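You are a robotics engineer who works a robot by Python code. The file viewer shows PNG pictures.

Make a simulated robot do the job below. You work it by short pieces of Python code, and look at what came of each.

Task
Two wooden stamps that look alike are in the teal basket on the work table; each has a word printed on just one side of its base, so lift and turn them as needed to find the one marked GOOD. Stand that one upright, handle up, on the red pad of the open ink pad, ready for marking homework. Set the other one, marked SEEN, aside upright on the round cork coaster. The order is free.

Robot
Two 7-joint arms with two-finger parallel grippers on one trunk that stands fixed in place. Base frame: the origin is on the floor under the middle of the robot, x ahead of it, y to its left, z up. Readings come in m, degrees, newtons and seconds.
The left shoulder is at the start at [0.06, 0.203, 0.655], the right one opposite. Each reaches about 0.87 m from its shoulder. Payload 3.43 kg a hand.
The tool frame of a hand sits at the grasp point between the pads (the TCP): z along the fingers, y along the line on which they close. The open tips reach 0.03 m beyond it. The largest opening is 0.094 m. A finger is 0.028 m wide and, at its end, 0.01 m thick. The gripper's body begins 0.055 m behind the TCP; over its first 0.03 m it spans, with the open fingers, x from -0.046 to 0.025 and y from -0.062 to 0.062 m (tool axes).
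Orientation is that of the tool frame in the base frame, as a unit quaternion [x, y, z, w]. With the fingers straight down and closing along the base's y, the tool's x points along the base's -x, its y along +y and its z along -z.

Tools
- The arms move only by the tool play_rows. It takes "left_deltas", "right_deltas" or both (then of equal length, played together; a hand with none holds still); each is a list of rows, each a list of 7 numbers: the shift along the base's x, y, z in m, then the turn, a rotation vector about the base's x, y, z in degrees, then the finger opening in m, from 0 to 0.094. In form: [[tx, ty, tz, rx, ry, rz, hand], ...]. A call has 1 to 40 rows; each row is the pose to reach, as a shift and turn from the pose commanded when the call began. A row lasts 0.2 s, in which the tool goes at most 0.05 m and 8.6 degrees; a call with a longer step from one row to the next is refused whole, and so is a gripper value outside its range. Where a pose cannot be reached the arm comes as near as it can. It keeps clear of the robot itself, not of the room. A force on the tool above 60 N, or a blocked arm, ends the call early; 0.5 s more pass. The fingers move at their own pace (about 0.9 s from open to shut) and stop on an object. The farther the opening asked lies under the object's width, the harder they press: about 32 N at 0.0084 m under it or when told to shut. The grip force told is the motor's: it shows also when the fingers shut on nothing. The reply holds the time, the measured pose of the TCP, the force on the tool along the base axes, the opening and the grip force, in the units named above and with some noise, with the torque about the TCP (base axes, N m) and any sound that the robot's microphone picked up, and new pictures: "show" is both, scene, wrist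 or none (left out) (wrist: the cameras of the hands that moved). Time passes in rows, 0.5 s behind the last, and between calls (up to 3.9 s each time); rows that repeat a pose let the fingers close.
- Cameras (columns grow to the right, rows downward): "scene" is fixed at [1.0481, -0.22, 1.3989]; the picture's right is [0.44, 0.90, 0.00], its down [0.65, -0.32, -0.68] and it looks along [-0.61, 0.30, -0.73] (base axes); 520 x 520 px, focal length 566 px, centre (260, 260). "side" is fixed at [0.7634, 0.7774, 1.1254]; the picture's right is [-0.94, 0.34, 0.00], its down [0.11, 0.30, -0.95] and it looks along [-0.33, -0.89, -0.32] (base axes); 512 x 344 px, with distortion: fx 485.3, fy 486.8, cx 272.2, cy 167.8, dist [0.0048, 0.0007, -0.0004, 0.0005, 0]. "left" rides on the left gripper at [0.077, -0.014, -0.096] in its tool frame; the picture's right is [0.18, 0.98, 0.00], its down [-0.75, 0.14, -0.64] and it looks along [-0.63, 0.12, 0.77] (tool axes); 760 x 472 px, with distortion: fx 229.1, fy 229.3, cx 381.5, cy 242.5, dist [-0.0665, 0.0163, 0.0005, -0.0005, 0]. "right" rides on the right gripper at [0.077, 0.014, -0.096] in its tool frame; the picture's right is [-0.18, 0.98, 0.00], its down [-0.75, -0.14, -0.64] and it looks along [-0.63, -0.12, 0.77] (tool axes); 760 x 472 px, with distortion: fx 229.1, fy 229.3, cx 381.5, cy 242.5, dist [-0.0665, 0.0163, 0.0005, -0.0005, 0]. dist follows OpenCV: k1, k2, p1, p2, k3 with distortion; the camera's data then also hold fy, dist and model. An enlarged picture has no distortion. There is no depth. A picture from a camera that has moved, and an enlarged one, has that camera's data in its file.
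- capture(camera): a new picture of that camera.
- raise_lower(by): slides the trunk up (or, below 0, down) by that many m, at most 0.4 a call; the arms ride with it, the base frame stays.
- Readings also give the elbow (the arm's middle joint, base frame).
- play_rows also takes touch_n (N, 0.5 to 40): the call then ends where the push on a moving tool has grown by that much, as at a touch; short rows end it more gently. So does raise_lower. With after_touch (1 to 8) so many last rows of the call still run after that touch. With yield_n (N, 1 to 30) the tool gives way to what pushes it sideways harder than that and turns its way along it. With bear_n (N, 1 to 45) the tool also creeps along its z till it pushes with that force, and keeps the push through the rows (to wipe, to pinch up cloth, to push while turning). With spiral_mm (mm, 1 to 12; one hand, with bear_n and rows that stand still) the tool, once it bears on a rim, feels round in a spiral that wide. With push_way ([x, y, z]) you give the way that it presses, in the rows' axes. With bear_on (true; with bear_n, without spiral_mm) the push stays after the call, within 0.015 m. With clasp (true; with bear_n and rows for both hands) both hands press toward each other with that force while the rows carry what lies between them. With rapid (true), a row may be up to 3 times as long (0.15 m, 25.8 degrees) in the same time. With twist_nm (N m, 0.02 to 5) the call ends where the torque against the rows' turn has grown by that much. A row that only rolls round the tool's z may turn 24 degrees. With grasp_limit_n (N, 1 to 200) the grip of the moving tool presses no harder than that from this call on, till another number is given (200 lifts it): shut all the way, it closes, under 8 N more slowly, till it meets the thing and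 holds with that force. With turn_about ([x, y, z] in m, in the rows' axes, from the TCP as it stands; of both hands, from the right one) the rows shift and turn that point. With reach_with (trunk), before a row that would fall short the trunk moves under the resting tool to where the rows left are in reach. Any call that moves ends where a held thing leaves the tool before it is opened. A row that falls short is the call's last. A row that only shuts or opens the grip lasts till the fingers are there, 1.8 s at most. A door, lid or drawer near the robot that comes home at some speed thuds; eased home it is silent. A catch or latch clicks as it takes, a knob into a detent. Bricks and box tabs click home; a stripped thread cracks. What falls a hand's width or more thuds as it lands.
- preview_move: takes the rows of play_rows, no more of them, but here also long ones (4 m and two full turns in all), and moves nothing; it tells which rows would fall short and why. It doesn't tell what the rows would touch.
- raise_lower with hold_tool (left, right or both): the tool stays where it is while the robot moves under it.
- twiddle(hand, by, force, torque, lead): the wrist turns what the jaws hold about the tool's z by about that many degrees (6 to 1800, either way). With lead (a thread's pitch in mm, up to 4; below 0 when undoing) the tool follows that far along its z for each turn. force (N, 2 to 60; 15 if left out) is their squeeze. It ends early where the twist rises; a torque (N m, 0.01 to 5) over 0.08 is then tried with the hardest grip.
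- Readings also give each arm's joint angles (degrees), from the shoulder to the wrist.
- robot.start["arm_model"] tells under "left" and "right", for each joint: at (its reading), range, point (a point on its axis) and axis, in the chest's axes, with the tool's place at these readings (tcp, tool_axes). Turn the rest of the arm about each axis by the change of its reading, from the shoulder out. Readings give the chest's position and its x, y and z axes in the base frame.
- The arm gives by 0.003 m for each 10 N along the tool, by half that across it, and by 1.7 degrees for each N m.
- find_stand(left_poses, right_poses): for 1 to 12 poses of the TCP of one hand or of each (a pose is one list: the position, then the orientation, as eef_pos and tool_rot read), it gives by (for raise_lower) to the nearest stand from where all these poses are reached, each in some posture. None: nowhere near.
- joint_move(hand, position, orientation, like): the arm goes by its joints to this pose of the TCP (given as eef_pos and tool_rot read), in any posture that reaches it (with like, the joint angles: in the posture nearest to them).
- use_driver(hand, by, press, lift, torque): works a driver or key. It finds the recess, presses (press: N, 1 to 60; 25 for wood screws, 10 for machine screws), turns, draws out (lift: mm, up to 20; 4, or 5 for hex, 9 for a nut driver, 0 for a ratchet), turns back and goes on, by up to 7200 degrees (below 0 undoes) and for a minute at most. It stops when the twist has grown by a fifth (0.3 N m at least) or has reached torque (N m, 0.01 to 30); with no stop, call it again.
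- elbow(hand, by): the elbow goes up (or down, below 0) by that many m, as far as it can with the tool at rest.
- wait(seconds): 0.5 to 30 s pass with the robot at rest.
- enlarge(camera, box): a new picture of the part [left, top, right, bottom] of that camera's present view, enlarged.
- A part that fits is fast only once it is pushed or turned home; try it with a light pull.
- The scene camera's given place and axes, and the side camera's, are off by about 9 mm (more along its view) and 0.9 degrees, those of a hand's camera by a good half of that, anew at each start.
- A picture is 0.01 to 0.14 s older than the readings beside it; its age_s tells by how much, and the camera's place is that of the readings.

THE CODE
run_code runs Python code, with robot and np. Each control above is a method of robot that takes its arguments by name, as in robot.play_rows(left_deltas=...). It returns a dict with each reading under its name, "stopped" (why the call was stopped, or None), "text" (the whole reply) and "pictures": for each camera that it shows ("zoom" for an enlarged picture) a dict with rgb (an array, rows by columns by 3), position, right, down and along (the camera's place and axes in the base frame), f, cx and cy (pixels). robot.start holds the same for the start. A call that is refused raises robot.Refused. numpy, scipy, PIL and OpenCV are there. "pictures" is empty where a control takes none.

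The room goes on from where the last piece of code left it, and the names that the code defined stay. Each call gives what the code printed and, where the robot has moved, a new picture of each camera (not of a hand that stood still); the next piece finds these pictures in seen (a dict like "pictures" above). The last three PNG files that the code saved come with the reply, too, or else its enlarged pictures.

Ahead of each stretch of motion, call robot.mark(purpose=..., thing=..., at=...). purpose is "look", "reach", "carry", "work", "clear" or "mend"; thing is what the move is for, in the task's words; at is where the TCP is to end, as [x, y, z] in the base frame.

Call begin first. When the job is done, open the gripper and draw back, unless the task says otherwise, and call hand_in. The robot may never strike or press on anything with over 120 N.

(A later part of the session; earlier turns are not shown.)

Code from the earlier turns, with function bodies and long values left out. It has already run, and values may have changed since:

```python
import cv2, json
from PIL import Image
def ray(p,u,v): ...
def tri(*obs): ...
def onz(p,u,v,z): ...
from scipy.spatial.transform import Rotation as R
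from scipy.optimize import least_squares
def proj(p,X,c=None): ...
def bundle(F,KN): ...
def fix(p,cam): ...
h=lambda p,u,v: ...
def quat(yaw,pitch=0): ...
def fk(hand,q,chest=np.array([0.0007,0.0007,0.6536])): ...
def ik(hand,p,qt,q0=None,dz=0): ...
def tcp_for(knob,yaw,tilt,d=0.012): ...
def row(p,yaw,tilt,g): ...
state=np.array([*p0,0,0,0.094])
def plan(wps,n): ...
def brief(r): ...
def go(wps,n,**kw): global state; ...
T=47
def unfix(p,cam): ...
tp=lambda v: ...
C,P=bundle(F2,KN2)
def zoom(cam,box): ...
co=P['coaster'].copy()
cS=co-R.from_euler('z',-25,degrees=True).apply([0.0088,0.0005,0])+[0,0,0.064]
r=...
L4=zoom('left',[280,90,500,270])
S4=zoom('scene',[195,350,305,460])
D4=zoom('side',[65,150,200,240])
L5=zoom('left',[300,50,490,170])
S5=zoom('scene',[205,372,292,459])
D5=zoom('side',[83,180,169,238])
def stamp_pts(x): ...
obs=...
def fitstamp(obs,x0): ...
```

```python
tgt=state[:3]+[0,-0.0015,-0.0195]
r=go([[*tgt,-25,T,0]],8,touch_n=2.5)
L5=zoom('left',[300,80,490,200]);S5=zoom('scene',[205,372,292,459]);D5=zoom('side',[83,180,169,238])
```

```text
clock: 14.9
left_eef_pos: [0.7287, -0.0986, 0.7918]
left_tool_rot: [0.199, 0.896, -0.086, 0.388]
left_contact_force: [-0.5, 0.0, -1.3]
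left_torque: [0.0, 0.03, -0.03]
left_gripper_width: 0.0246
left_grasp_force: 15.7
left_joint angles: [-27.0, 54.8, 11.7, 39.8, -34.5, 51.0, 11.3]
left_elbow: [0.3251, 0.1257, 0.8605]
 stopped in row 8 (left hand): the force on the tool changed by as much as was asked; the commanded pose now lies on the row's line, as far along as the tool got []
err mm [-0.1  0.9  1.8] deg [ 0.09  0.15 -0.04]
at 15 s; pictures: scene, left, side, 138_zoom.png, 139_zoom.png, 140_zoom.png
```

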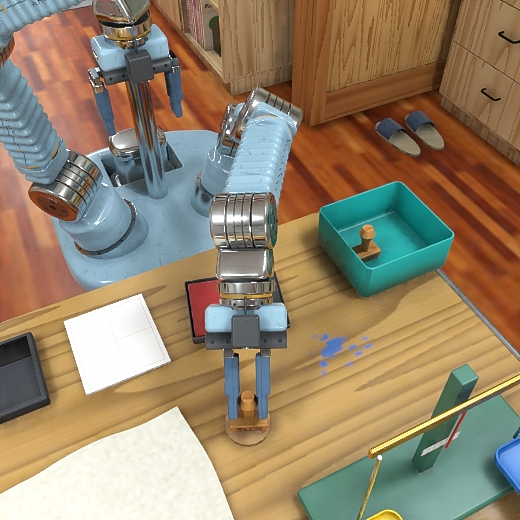

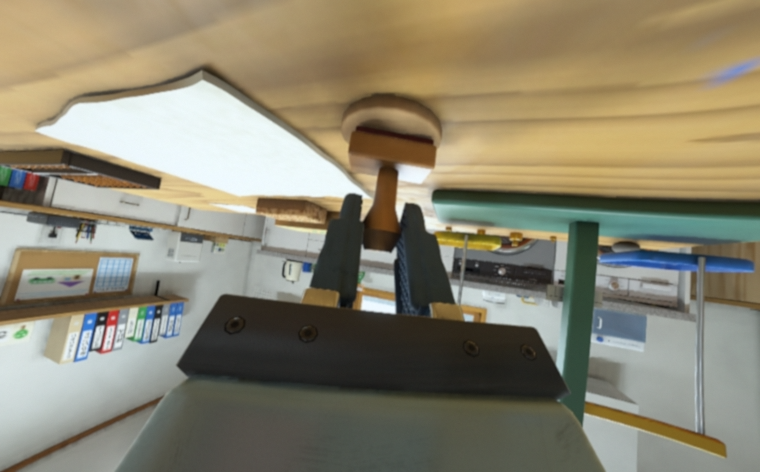

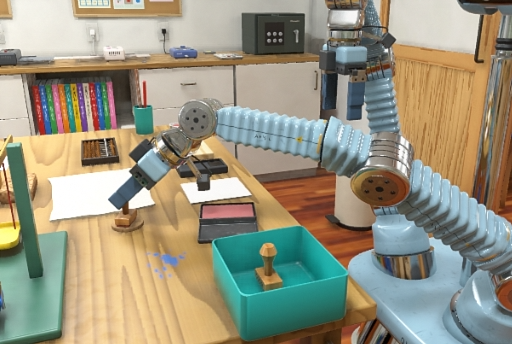

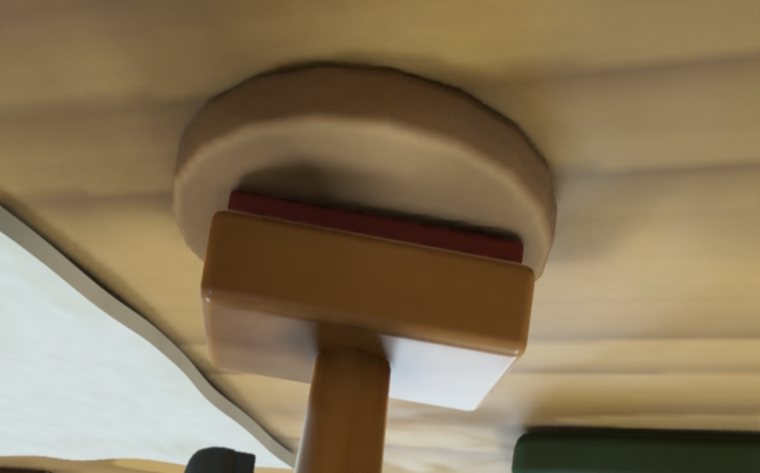

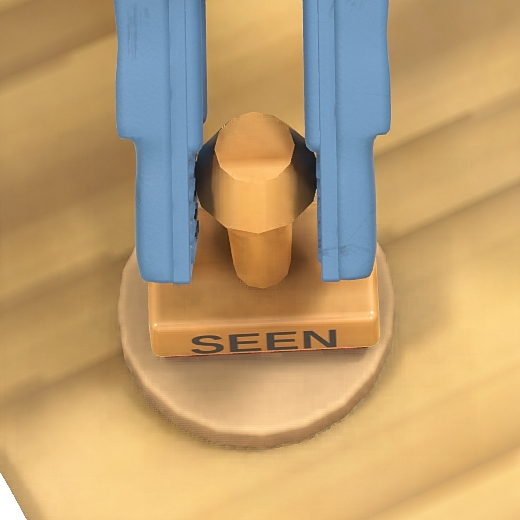

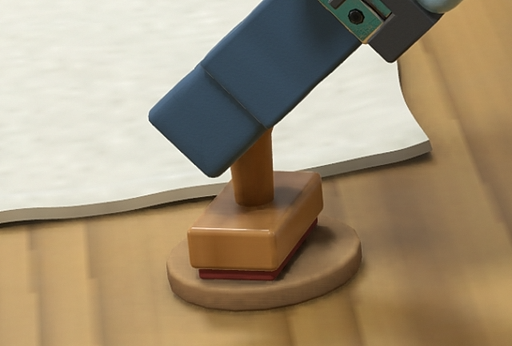

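```python
back=state[:3]+[-0.036,0.017,0.048]
robot.mark(purpose='clear',thing='stamp marked SEEN',at=back.round(4).tolist())
r=robot.play_rows(left_deltas=[[0,0,0,0,0,0,0.042]]);state[5]=0.042
brief(r)
assert r['left_gripper_width']>0.038
T2=25
goodK=np.array([0.5544,0.1888,0.7787]);gG=tcp_for(goodK,0,T2);preG=gG+[-0.012,0,0.048]
robot.mark(purpose='reach',thing='stamp marked GOOD',at=gG.round(4).tolist())
r=go([[*back,-25,T,0.042],[0.635,0.0,0.868,-17,40,0.042],[0.56,0.145,0.864,-3,28,0.042],[*preG,0,T2,0.042]],18)
L6=zoom('left',[280,110,480,240]);S6=zoom('scene',[320,180,420,280]);D6=zoom('side',[210,205,335,289])
for p in (L6,S6,D6): print(proj(p,P['goodtop']).round(0))
```

```text
{'stopped': None, 'clock': 15.4, 'left_eef_pos': [0.7286, -0.0987, 0.7916], 'left_tool_rot': [0.2, 0.894, -0.088, 0.391], 'left_contact_force': [-0.5, -0.4, 0.0], 'left_gripper_width': 0.0425, 'left_grasp_force': 0.1, 'left_joint angles': [-26.9, 54.4, 11.6, 40.9, -34.7, 50.0, 11.8], 'left_elbow': [0.3242, 0.1288, 0.8638], 'chest position': [0.0018, -0.0003, 0.6545]}
clock: 20.2
left_eef_pos: [0.5373, 0.1881, 0.8381]
left_tool_rot: [-0.001, 0.976, 0.001, 0.216]
left_contact_force: [0.2, -0.3, 0.1]
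left_torque: [0.02, 0.0, -0.02]
left_gripper_width: 0.0425
left_grasp_force: 0.2
left_joint angles: [-18.7, 9.9, 1.5, 84.6, -28.3, 69.3, 22.2]
left_elbow: [0.1489, 0.2873, 0.9787]
 None []
err mm [-0.  -0.7  0.5] deg [0.09 0.04 0.14]
[392. 315.]
[250. 250.]
[239. 166.]
at 20 s; pictures: scene, left, side, 145_zoom.png, 146_zoom.png, 147_zoom.png
```

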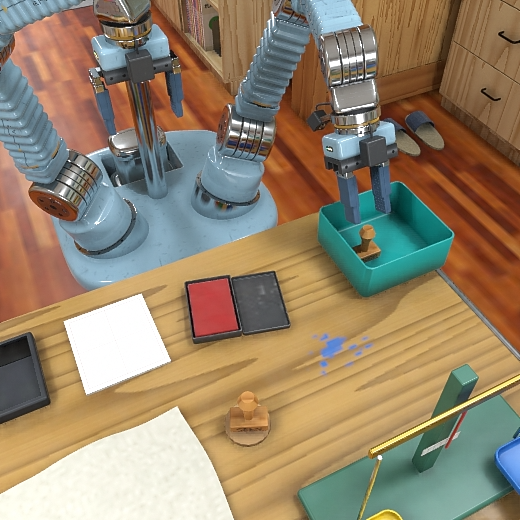

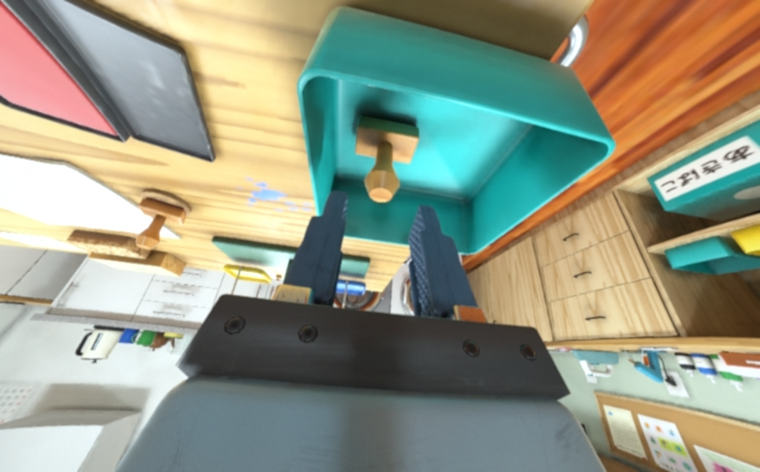

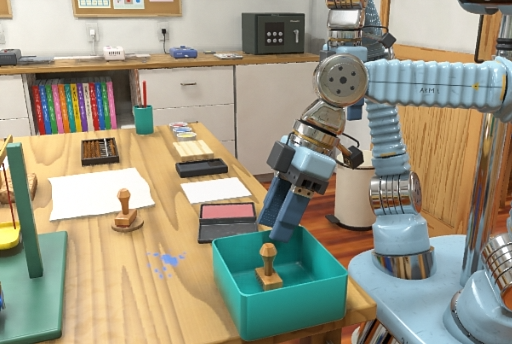

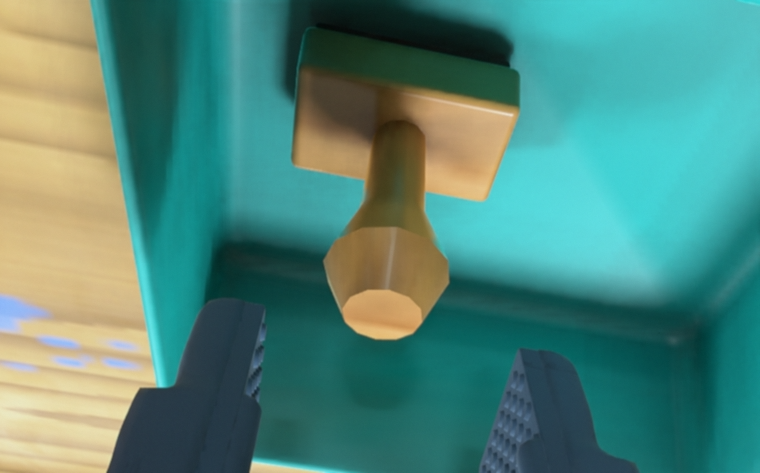

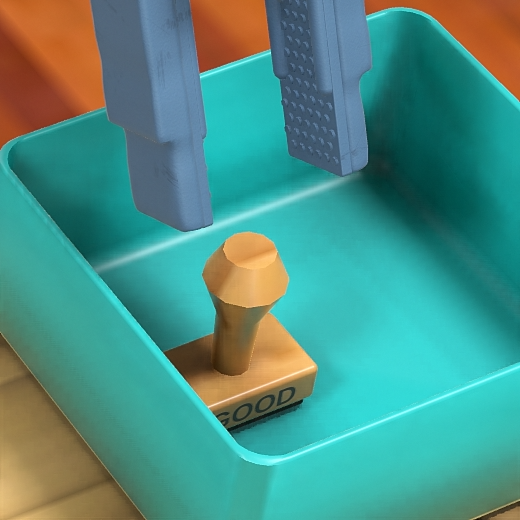

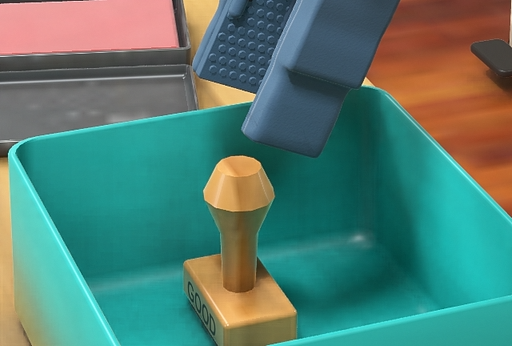

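```python
gG=gG+[0,-0.0006,0]
r=go([[*gG,0,T2,0.042]],7)
assert not r['stopped']
# still there? compare the base's patch in the scene camera before shutting
S7=zoom('scene',[320,180,420,280])
g1=cv2.cvtColor(S6['rgb'],cv2.COLOR_RGB2GRAY);g2=cv2.cvtColor(S7['rgb'],cv2.COLOR_RGB2GRAY)
m=cv2.minMaxLoc(cv2.matchTemplate(g2,g1[380:430,235:315],cv2.TM_CCOEFF_NORMED));print(m)
if abs(m[3][0]-235)+abs(m[3][1]-380)<8:
    r=robot.play_rows(left_deltas=[[0,0,0,0,0,0,0.0]],grasp_limit_n=18);state[5]=0;brief(r)
L7=zoom('left',[280,130,480,280]);S7=zoom('scene',[320,180,420,280]);S8=zoom('scene',[170,245,300,375])
print([proj(S8,P['rim'+k]).round(0).tolist() for k in 'ABCD'])
```

```text
clock: 22.0
left_eef_pos: [0.5483, 0.1874, 0.7902]
left_tool_rot: [-0.001, 0.976, 0.0, 0.216]
left_contact_force: [0.0, -0.3, 0.0]
left_torque: [-0.01, -0.02, 0.01]
left_gripper_width: 0.0425
left_grasp_force: 0.1
left_joint angles: [-17.1, 11.2, 0.4, 91.1, -29.1, 61.1, 23.7]
left_elbow: [0.1583, 0.286, 0.975]
 None []
err mm [-1.  -0.8  0.6] deg [-0.02  0.04  0.11]
(-0.6897115111351013, 0.9909432530403137, (190, 366), (235, 380))
{'stopped': None, 'clock': 23.3, 'left_eef_pos': [0.5487, 0.1883, 0.79], 'left_tool_rot': [-0.002, 0.976, -0.002, 0.217], 'left_contact_force': [0.1, 1.0, 0.5], 'left_gripper_width': 0.0246, 'left_grasp_force': 15.2, 'left_joint angles': [-17.0, 11.1, 0.4, 91.1, -28.9, 61.0, 23.5], 'left_elbow': [0.1558, 0.2872, 0.9763], 'chest position': [0.0013, 0.0003, 0.6545]}
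[[60.0, 148.0], [241.0, 121.0], [287.0, 340.0], [92.0, 375.0]]
at 23 s; pictures: scene, left, side, 153_zoom.png, 154_zoom.png, 155_zoom.png
```

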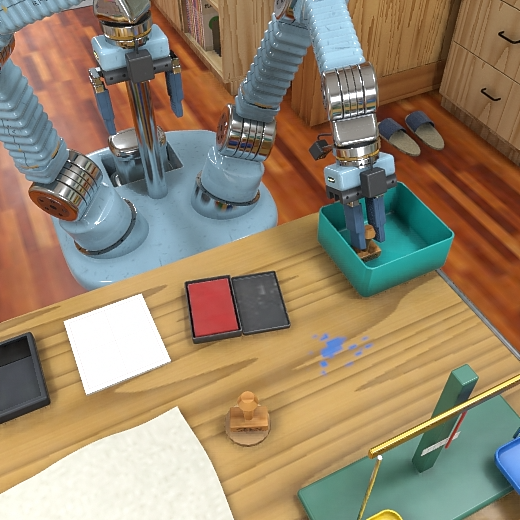

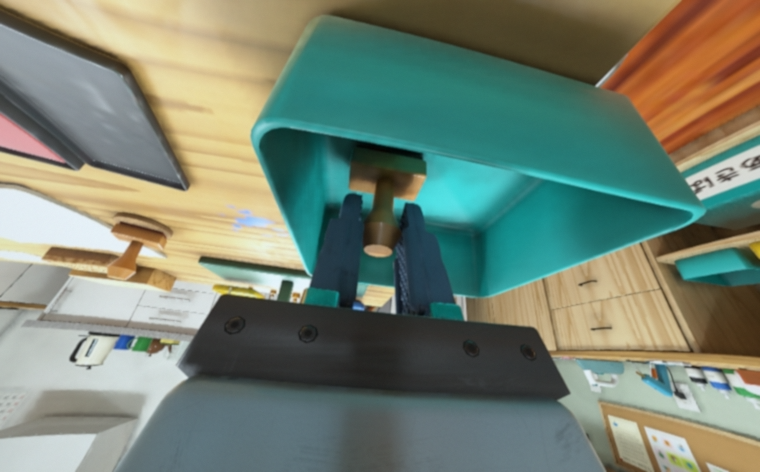

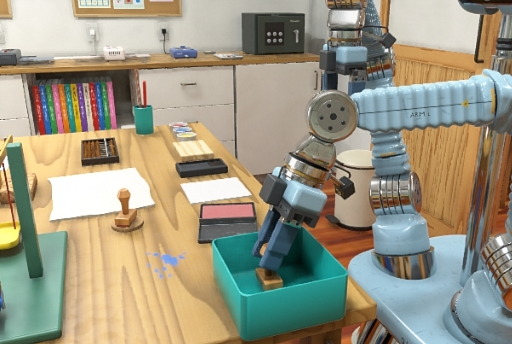

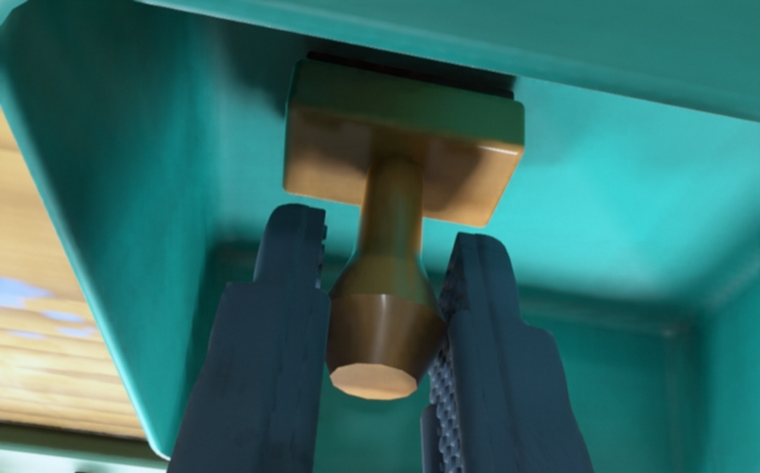

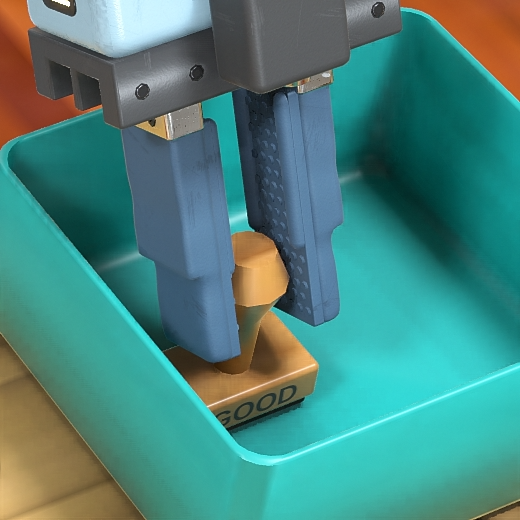

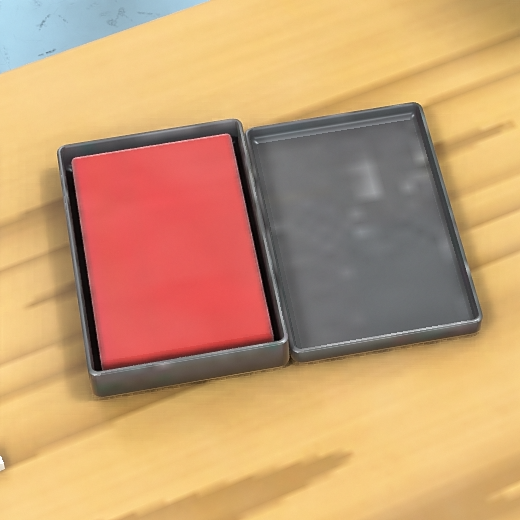

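```python
padc=np.mean([P['rim'+k] for k in 'ABCD'],0);padc[2]=0.734
pG=padc+[0,-0.001,0.066]-R.from_euler('z',-15,degrees=True).apply([0.0055,0,0])
robot.mark(purpose='carry',thing='stamp marked GOOD to the red pad of the ink pad',at=pG.round(4).tolist())
r=go([[0.549,0.1882,0.84,0,T2,0],[0.548,0.181,0.872,0,T2,0],[0.547,0.135,0.887,-3,T2,0],[0.545,0.05,0.876,-9,T2,0],[0.542,-0.045,0.843,-14,T2,0],[*(pG+[0,0,0.017]),-15,T2,0]],19)
L8=zoom('left',[280,60,510,265]);S8=zoom('scene',[160,245,265,350]);D8=zoom('side',[175,165,285,240])
for p in (L8,S8,D8): print([proj(p,P['rim'+k]).round(0).tolist() for k in 'ABCD'])
```

```text
clock: 28.2
left_eef_pos: [0.5412, -0.0704, 0.8175]
left_tool_rot: [0.125, 0.968, -0.027, 0.215]
left_contact_force: [-0.6, -0.1, -0.9]
left_torque: [0.01, -0.04, 0.0]
left_gripper_width: 0.0246
left_grasp_force: 16.4
left_joint angles: [-37.0, 32.3, 8.4, 69.4, -32.1, 71.7, 33.2]
left_elbow: [0.2299, 0.1723, 0.957]
 None []
err mm [-0.1 -0.2  0.5] deg [ 0.07 -0.05  0.3 ]
[[259.0, -10.0], [557.0, 56.0], [421.0, 326.0], [257.0, 300.0]]
[[123.0, 183.0], [347.0, 149.0], [405.0, 422.0], [163.0, 464.0]]
[[365.0, 171.0], [377.0, 240.0], [116.0, 249.0], [121.0, 180.0]]
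at 28 s; pictures: scene, left, side, 159_zoom.png, 160_zoom.png, 161_zoom.png
```

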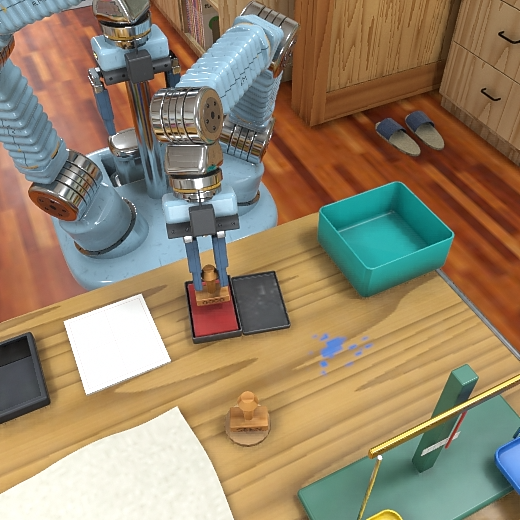

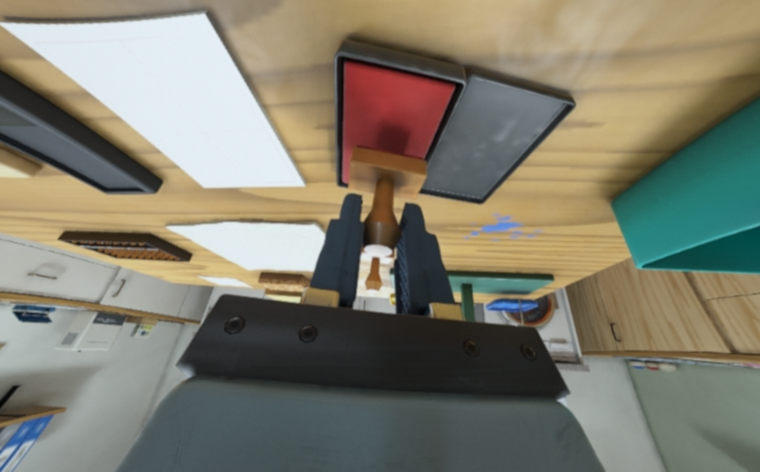

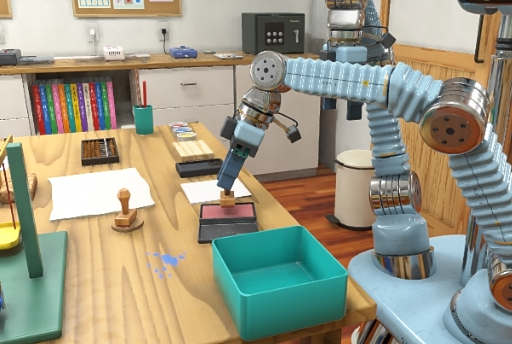

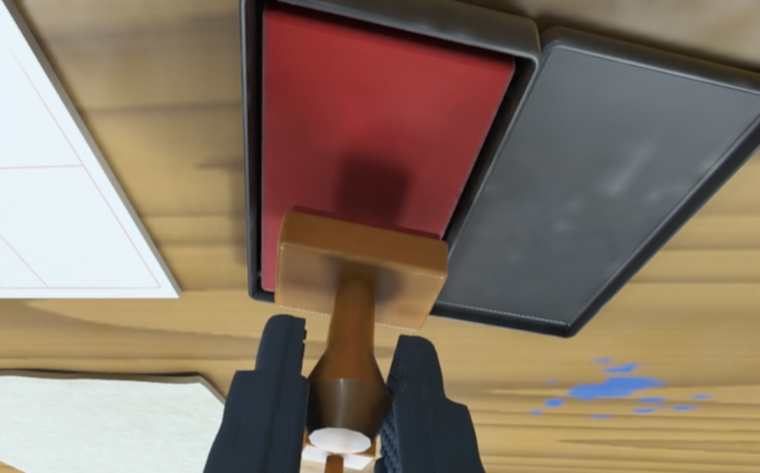

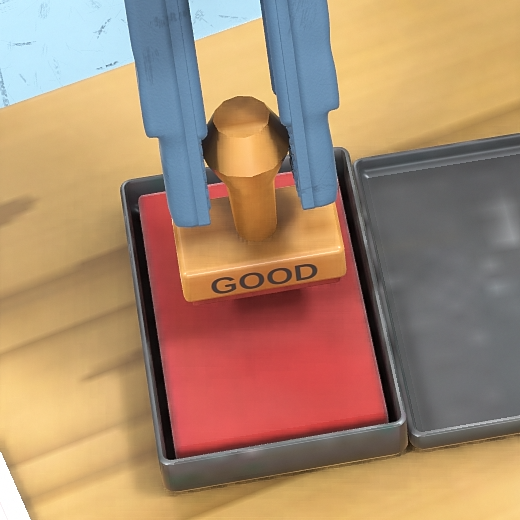

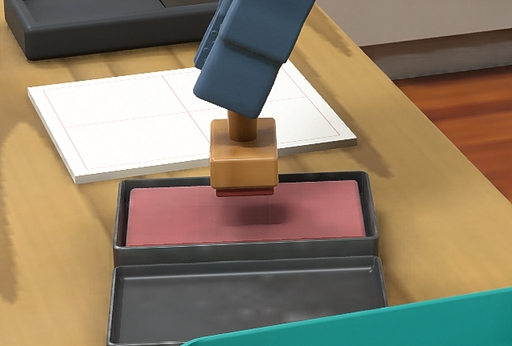

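```python
obs=[(S8,241,116,(0,0,0.0485)),(S8,181,275,(0.0135,-0.0237,0)),(S8,345,251,(0.0135,0.0237,0)),(S8,186,302,(0.0135,-0.0235,-0.0135)),(S8,345,277,(0.0135,0.0235,-0.0135)),
(D8,210,158,(0.0138,0.0237,0)),(D8,277,157,(-0.0138,0.0237,0)),(D8,274,118,(-0.0137,-0.0237,0)),(D8,211,120,(0.0137,-0.0237,0)),(D8,211,188,(0.0137,0.0237,-0.0137)),(D8,278,186,(-0.0137,0.0237,-0.0137)),
(L8,278,241,(-0.0137,-0.0237,0)),(L8,447,275,(-0.0137,0.0237,0)),(L8,275,303,(0.0137,-0.0237,0)),(L8,420,330,(0.0137,0.0237,0)),(L8,340,440,(0,0,0.0485))]
xg=fitstamp(obs,np.array([0.546,-0.07,0.77,0,0,-15.]))
ey=R.from_euler('z',-15,degrees=True).apply([0,1,0])
dl=(onz(L8,262,150,0.734)+onz(L8,468,180,0.734))/2-xg[:3]
ds=(onz(S8,156,320,0.734)+onz(S8,362,290,0.734))/2-xg[:3]
print(dl@ey,ds@ey)
d=float(np.clip((dl@ey+ds@ey)/2,-0.003,0.003))
r=go([[*(state[:3]+d*ey+[0,0,-0.0205]),-15,T2,0]],8,touch_n=2.5)
L9=zoom('left',[280,70,510,265]);S9=zoom('scene',[160,245,265,350]);D9=zoom('side',[175,170,285,245])
```

```text
[  0.5466  -0.0704   0.7689   1.1456   0.4342 -14.3512] 6.1 bottom [ 0.5465 -0.0701  0.7509]
-0.0034780729925783446 -0.0003960191621499369
clock: 30.3
left_eef_pos: [0.5395, -0.0724, 0.8016]
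left_tool_rot: [0.127, 0.968, -0.029, 0.216]
left_contact_force: [0.0, 0.3, -0.6]
left_torque: [-0.03, -0.01, -0.01]
left_gripper_width: 0.0246
left_grasp_force: 15.2
left_joint angles: [-36.7, 32.0, 8.1, 73.0, -32.5, 68.4, 34.5]
left_elbow: [0.2246, 0.1719, 0.955]
 stopped in row 8 (left hand): the force on the tool changed by as much as was asked; the commanded pose now lies on the row's line, as far along as the tool got []
err mm [-1.3 -0.3  5.1] deg [-0.11 -0.14  0.03]
at 30 s; pictures: scene, left, side, 165_zoom.png, 166_zoom.png, 167_zoom.png
```

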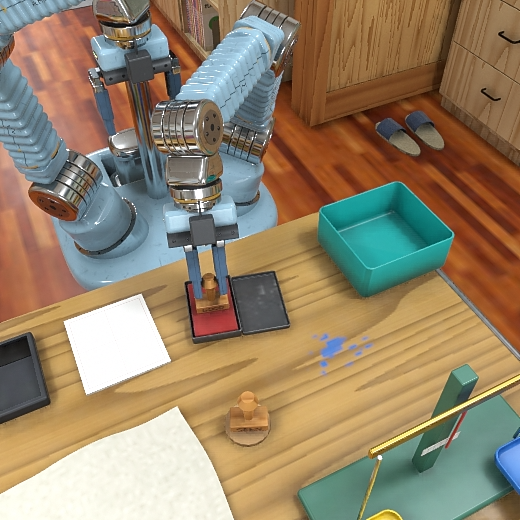

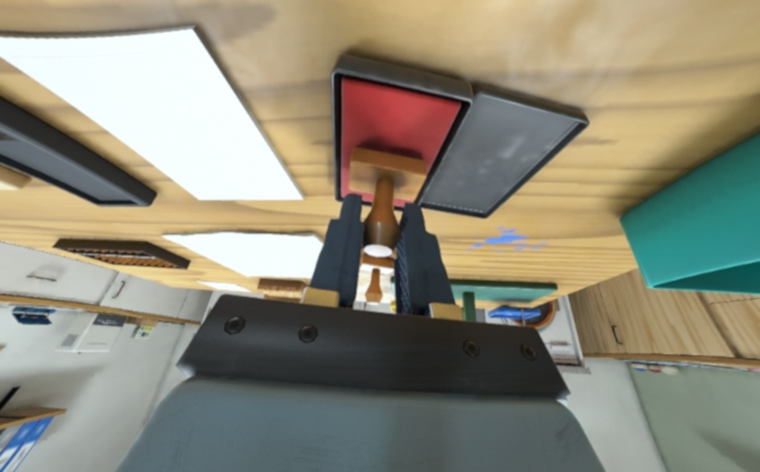

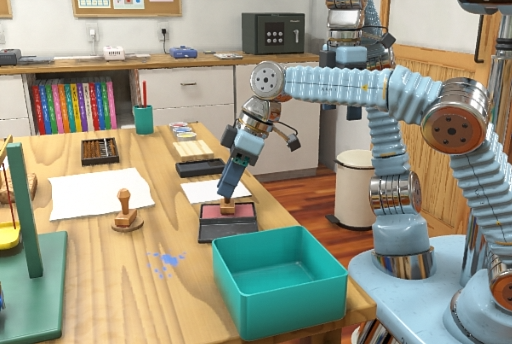

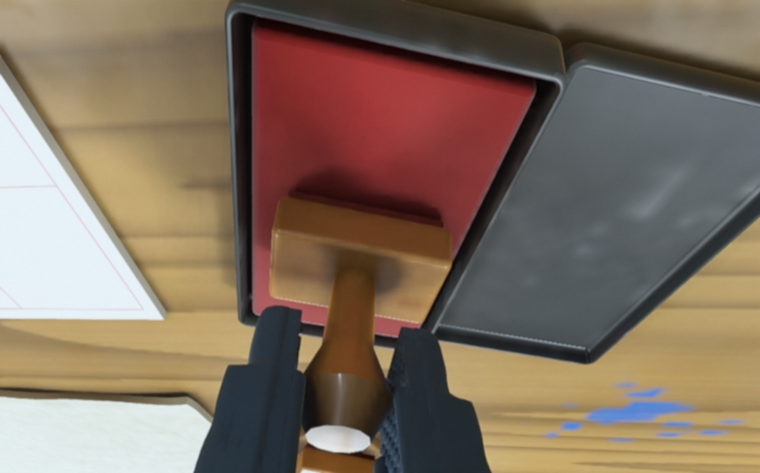

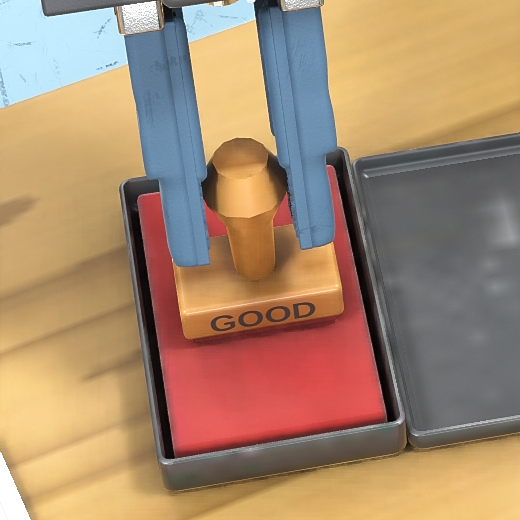

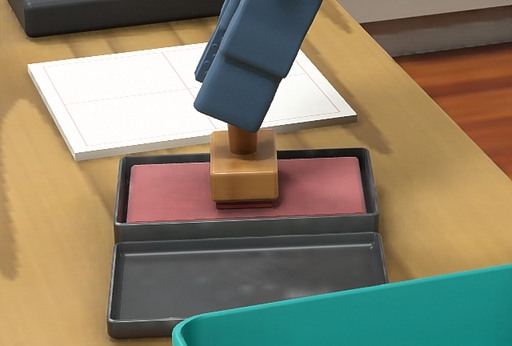

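```python
end=np.array([0.485,0.02,0.915])
robot.mark(purpose='clear',thing='stamp marked GOOD',at=end.tolist())
r=robot.play_rows(left_deltas=[[0,0,0,0,0,0,0.048]]);state[5]=0.048
brief(r)
assert r['left_gripper_width']>0.04
r=go([[*(state[:3]+[-0.02,0.006,0.055]),-15,T2,0.07],[*end,-10,T2,0.094]],10)
Sa=zoom('scene',[160,245,300,385]);Sb=zoom('scene',[205,372,292,459]);Da=zoom('side',[95,155,275,275])
```

```text
{'stopped': None, 'clock': 30.9, 'left_eef_pos': [0.5394, -0.0723, 0.8011], 'left_tool_rot': [0.127, 0.968, -0.028, 0.215], 'left_contact_force': [-0.5, 1.3, 0.2], 'left_gripper_width': 0.0486, 'left_grasp_force': 0.2, 'left_joint angles': [-36.7, 32.0, 8.1, 73.1, -32.5, 68.4, 34.5], 'left_elbow': [0.2246, 0.1719, 0.955], 'chest position': [0.0015, -0.0002, 0.6545]}
clock: 33.5
left_eef_pos: [0.4844, 0.022, 0.9136]
left_tool_rot: [0.086, 0.972, -0.022, 0.217]
left_contact_force: [-1.0, 0.3, 0.1]
left_torque: [-0.01, 0.03, 0.04]
left_gripper_width: 0.0942
left_grasp_force: 0.1
left_joint angles: [-37.0, 18.4, 7.7, 69.4, -30.0, 84.3, 30.6]
left_elbow: [0.1735, 0.2292, 0.9787]
 None []
err mm [-0.6  2.  -1.4] deg [-0.34 -0.14 -0.18]
at 34 s; pictures: scene, left, side, 172_zoom.png, 173_zoom.png, 174_zoom.png
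```

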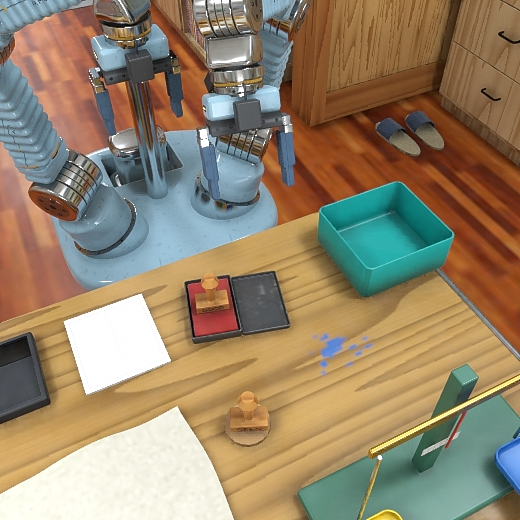

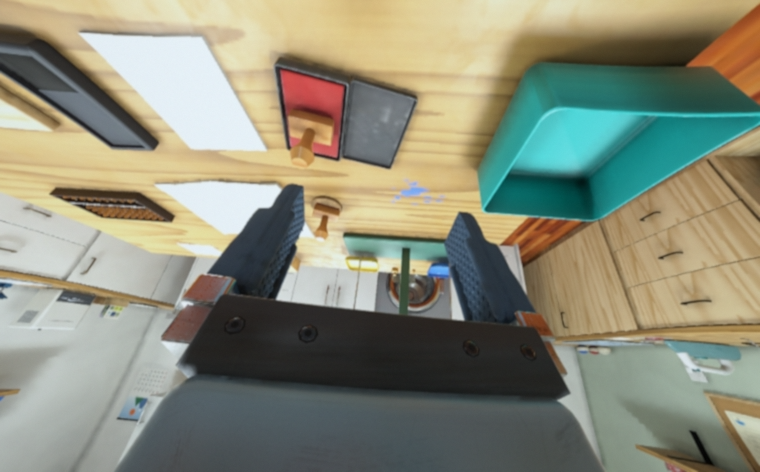

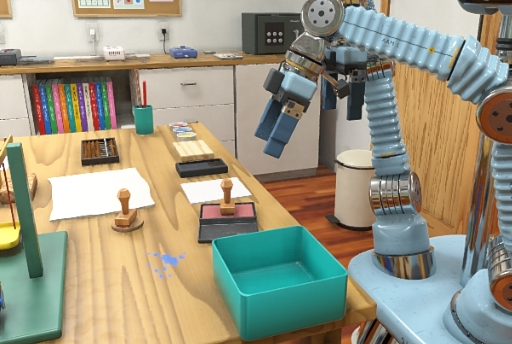

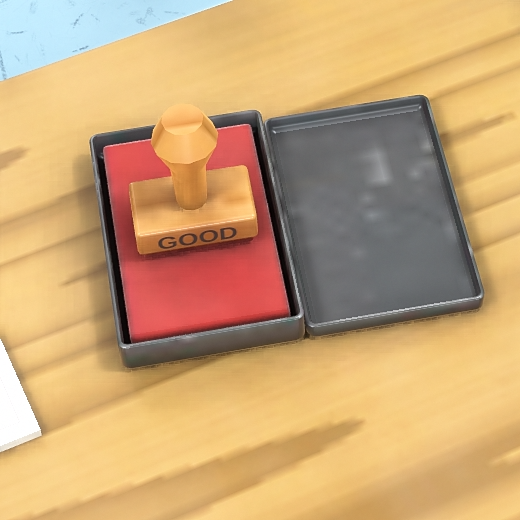

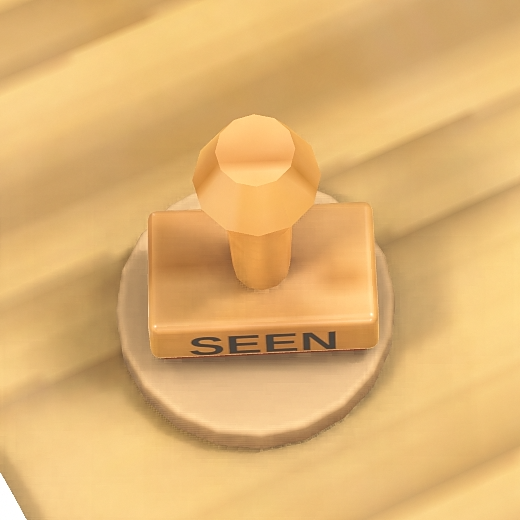

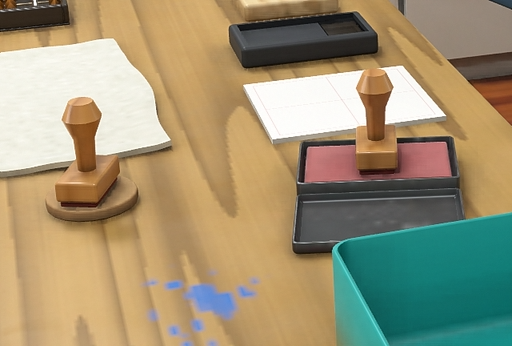

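Request:
hand_in()

```text
Handed in.
```

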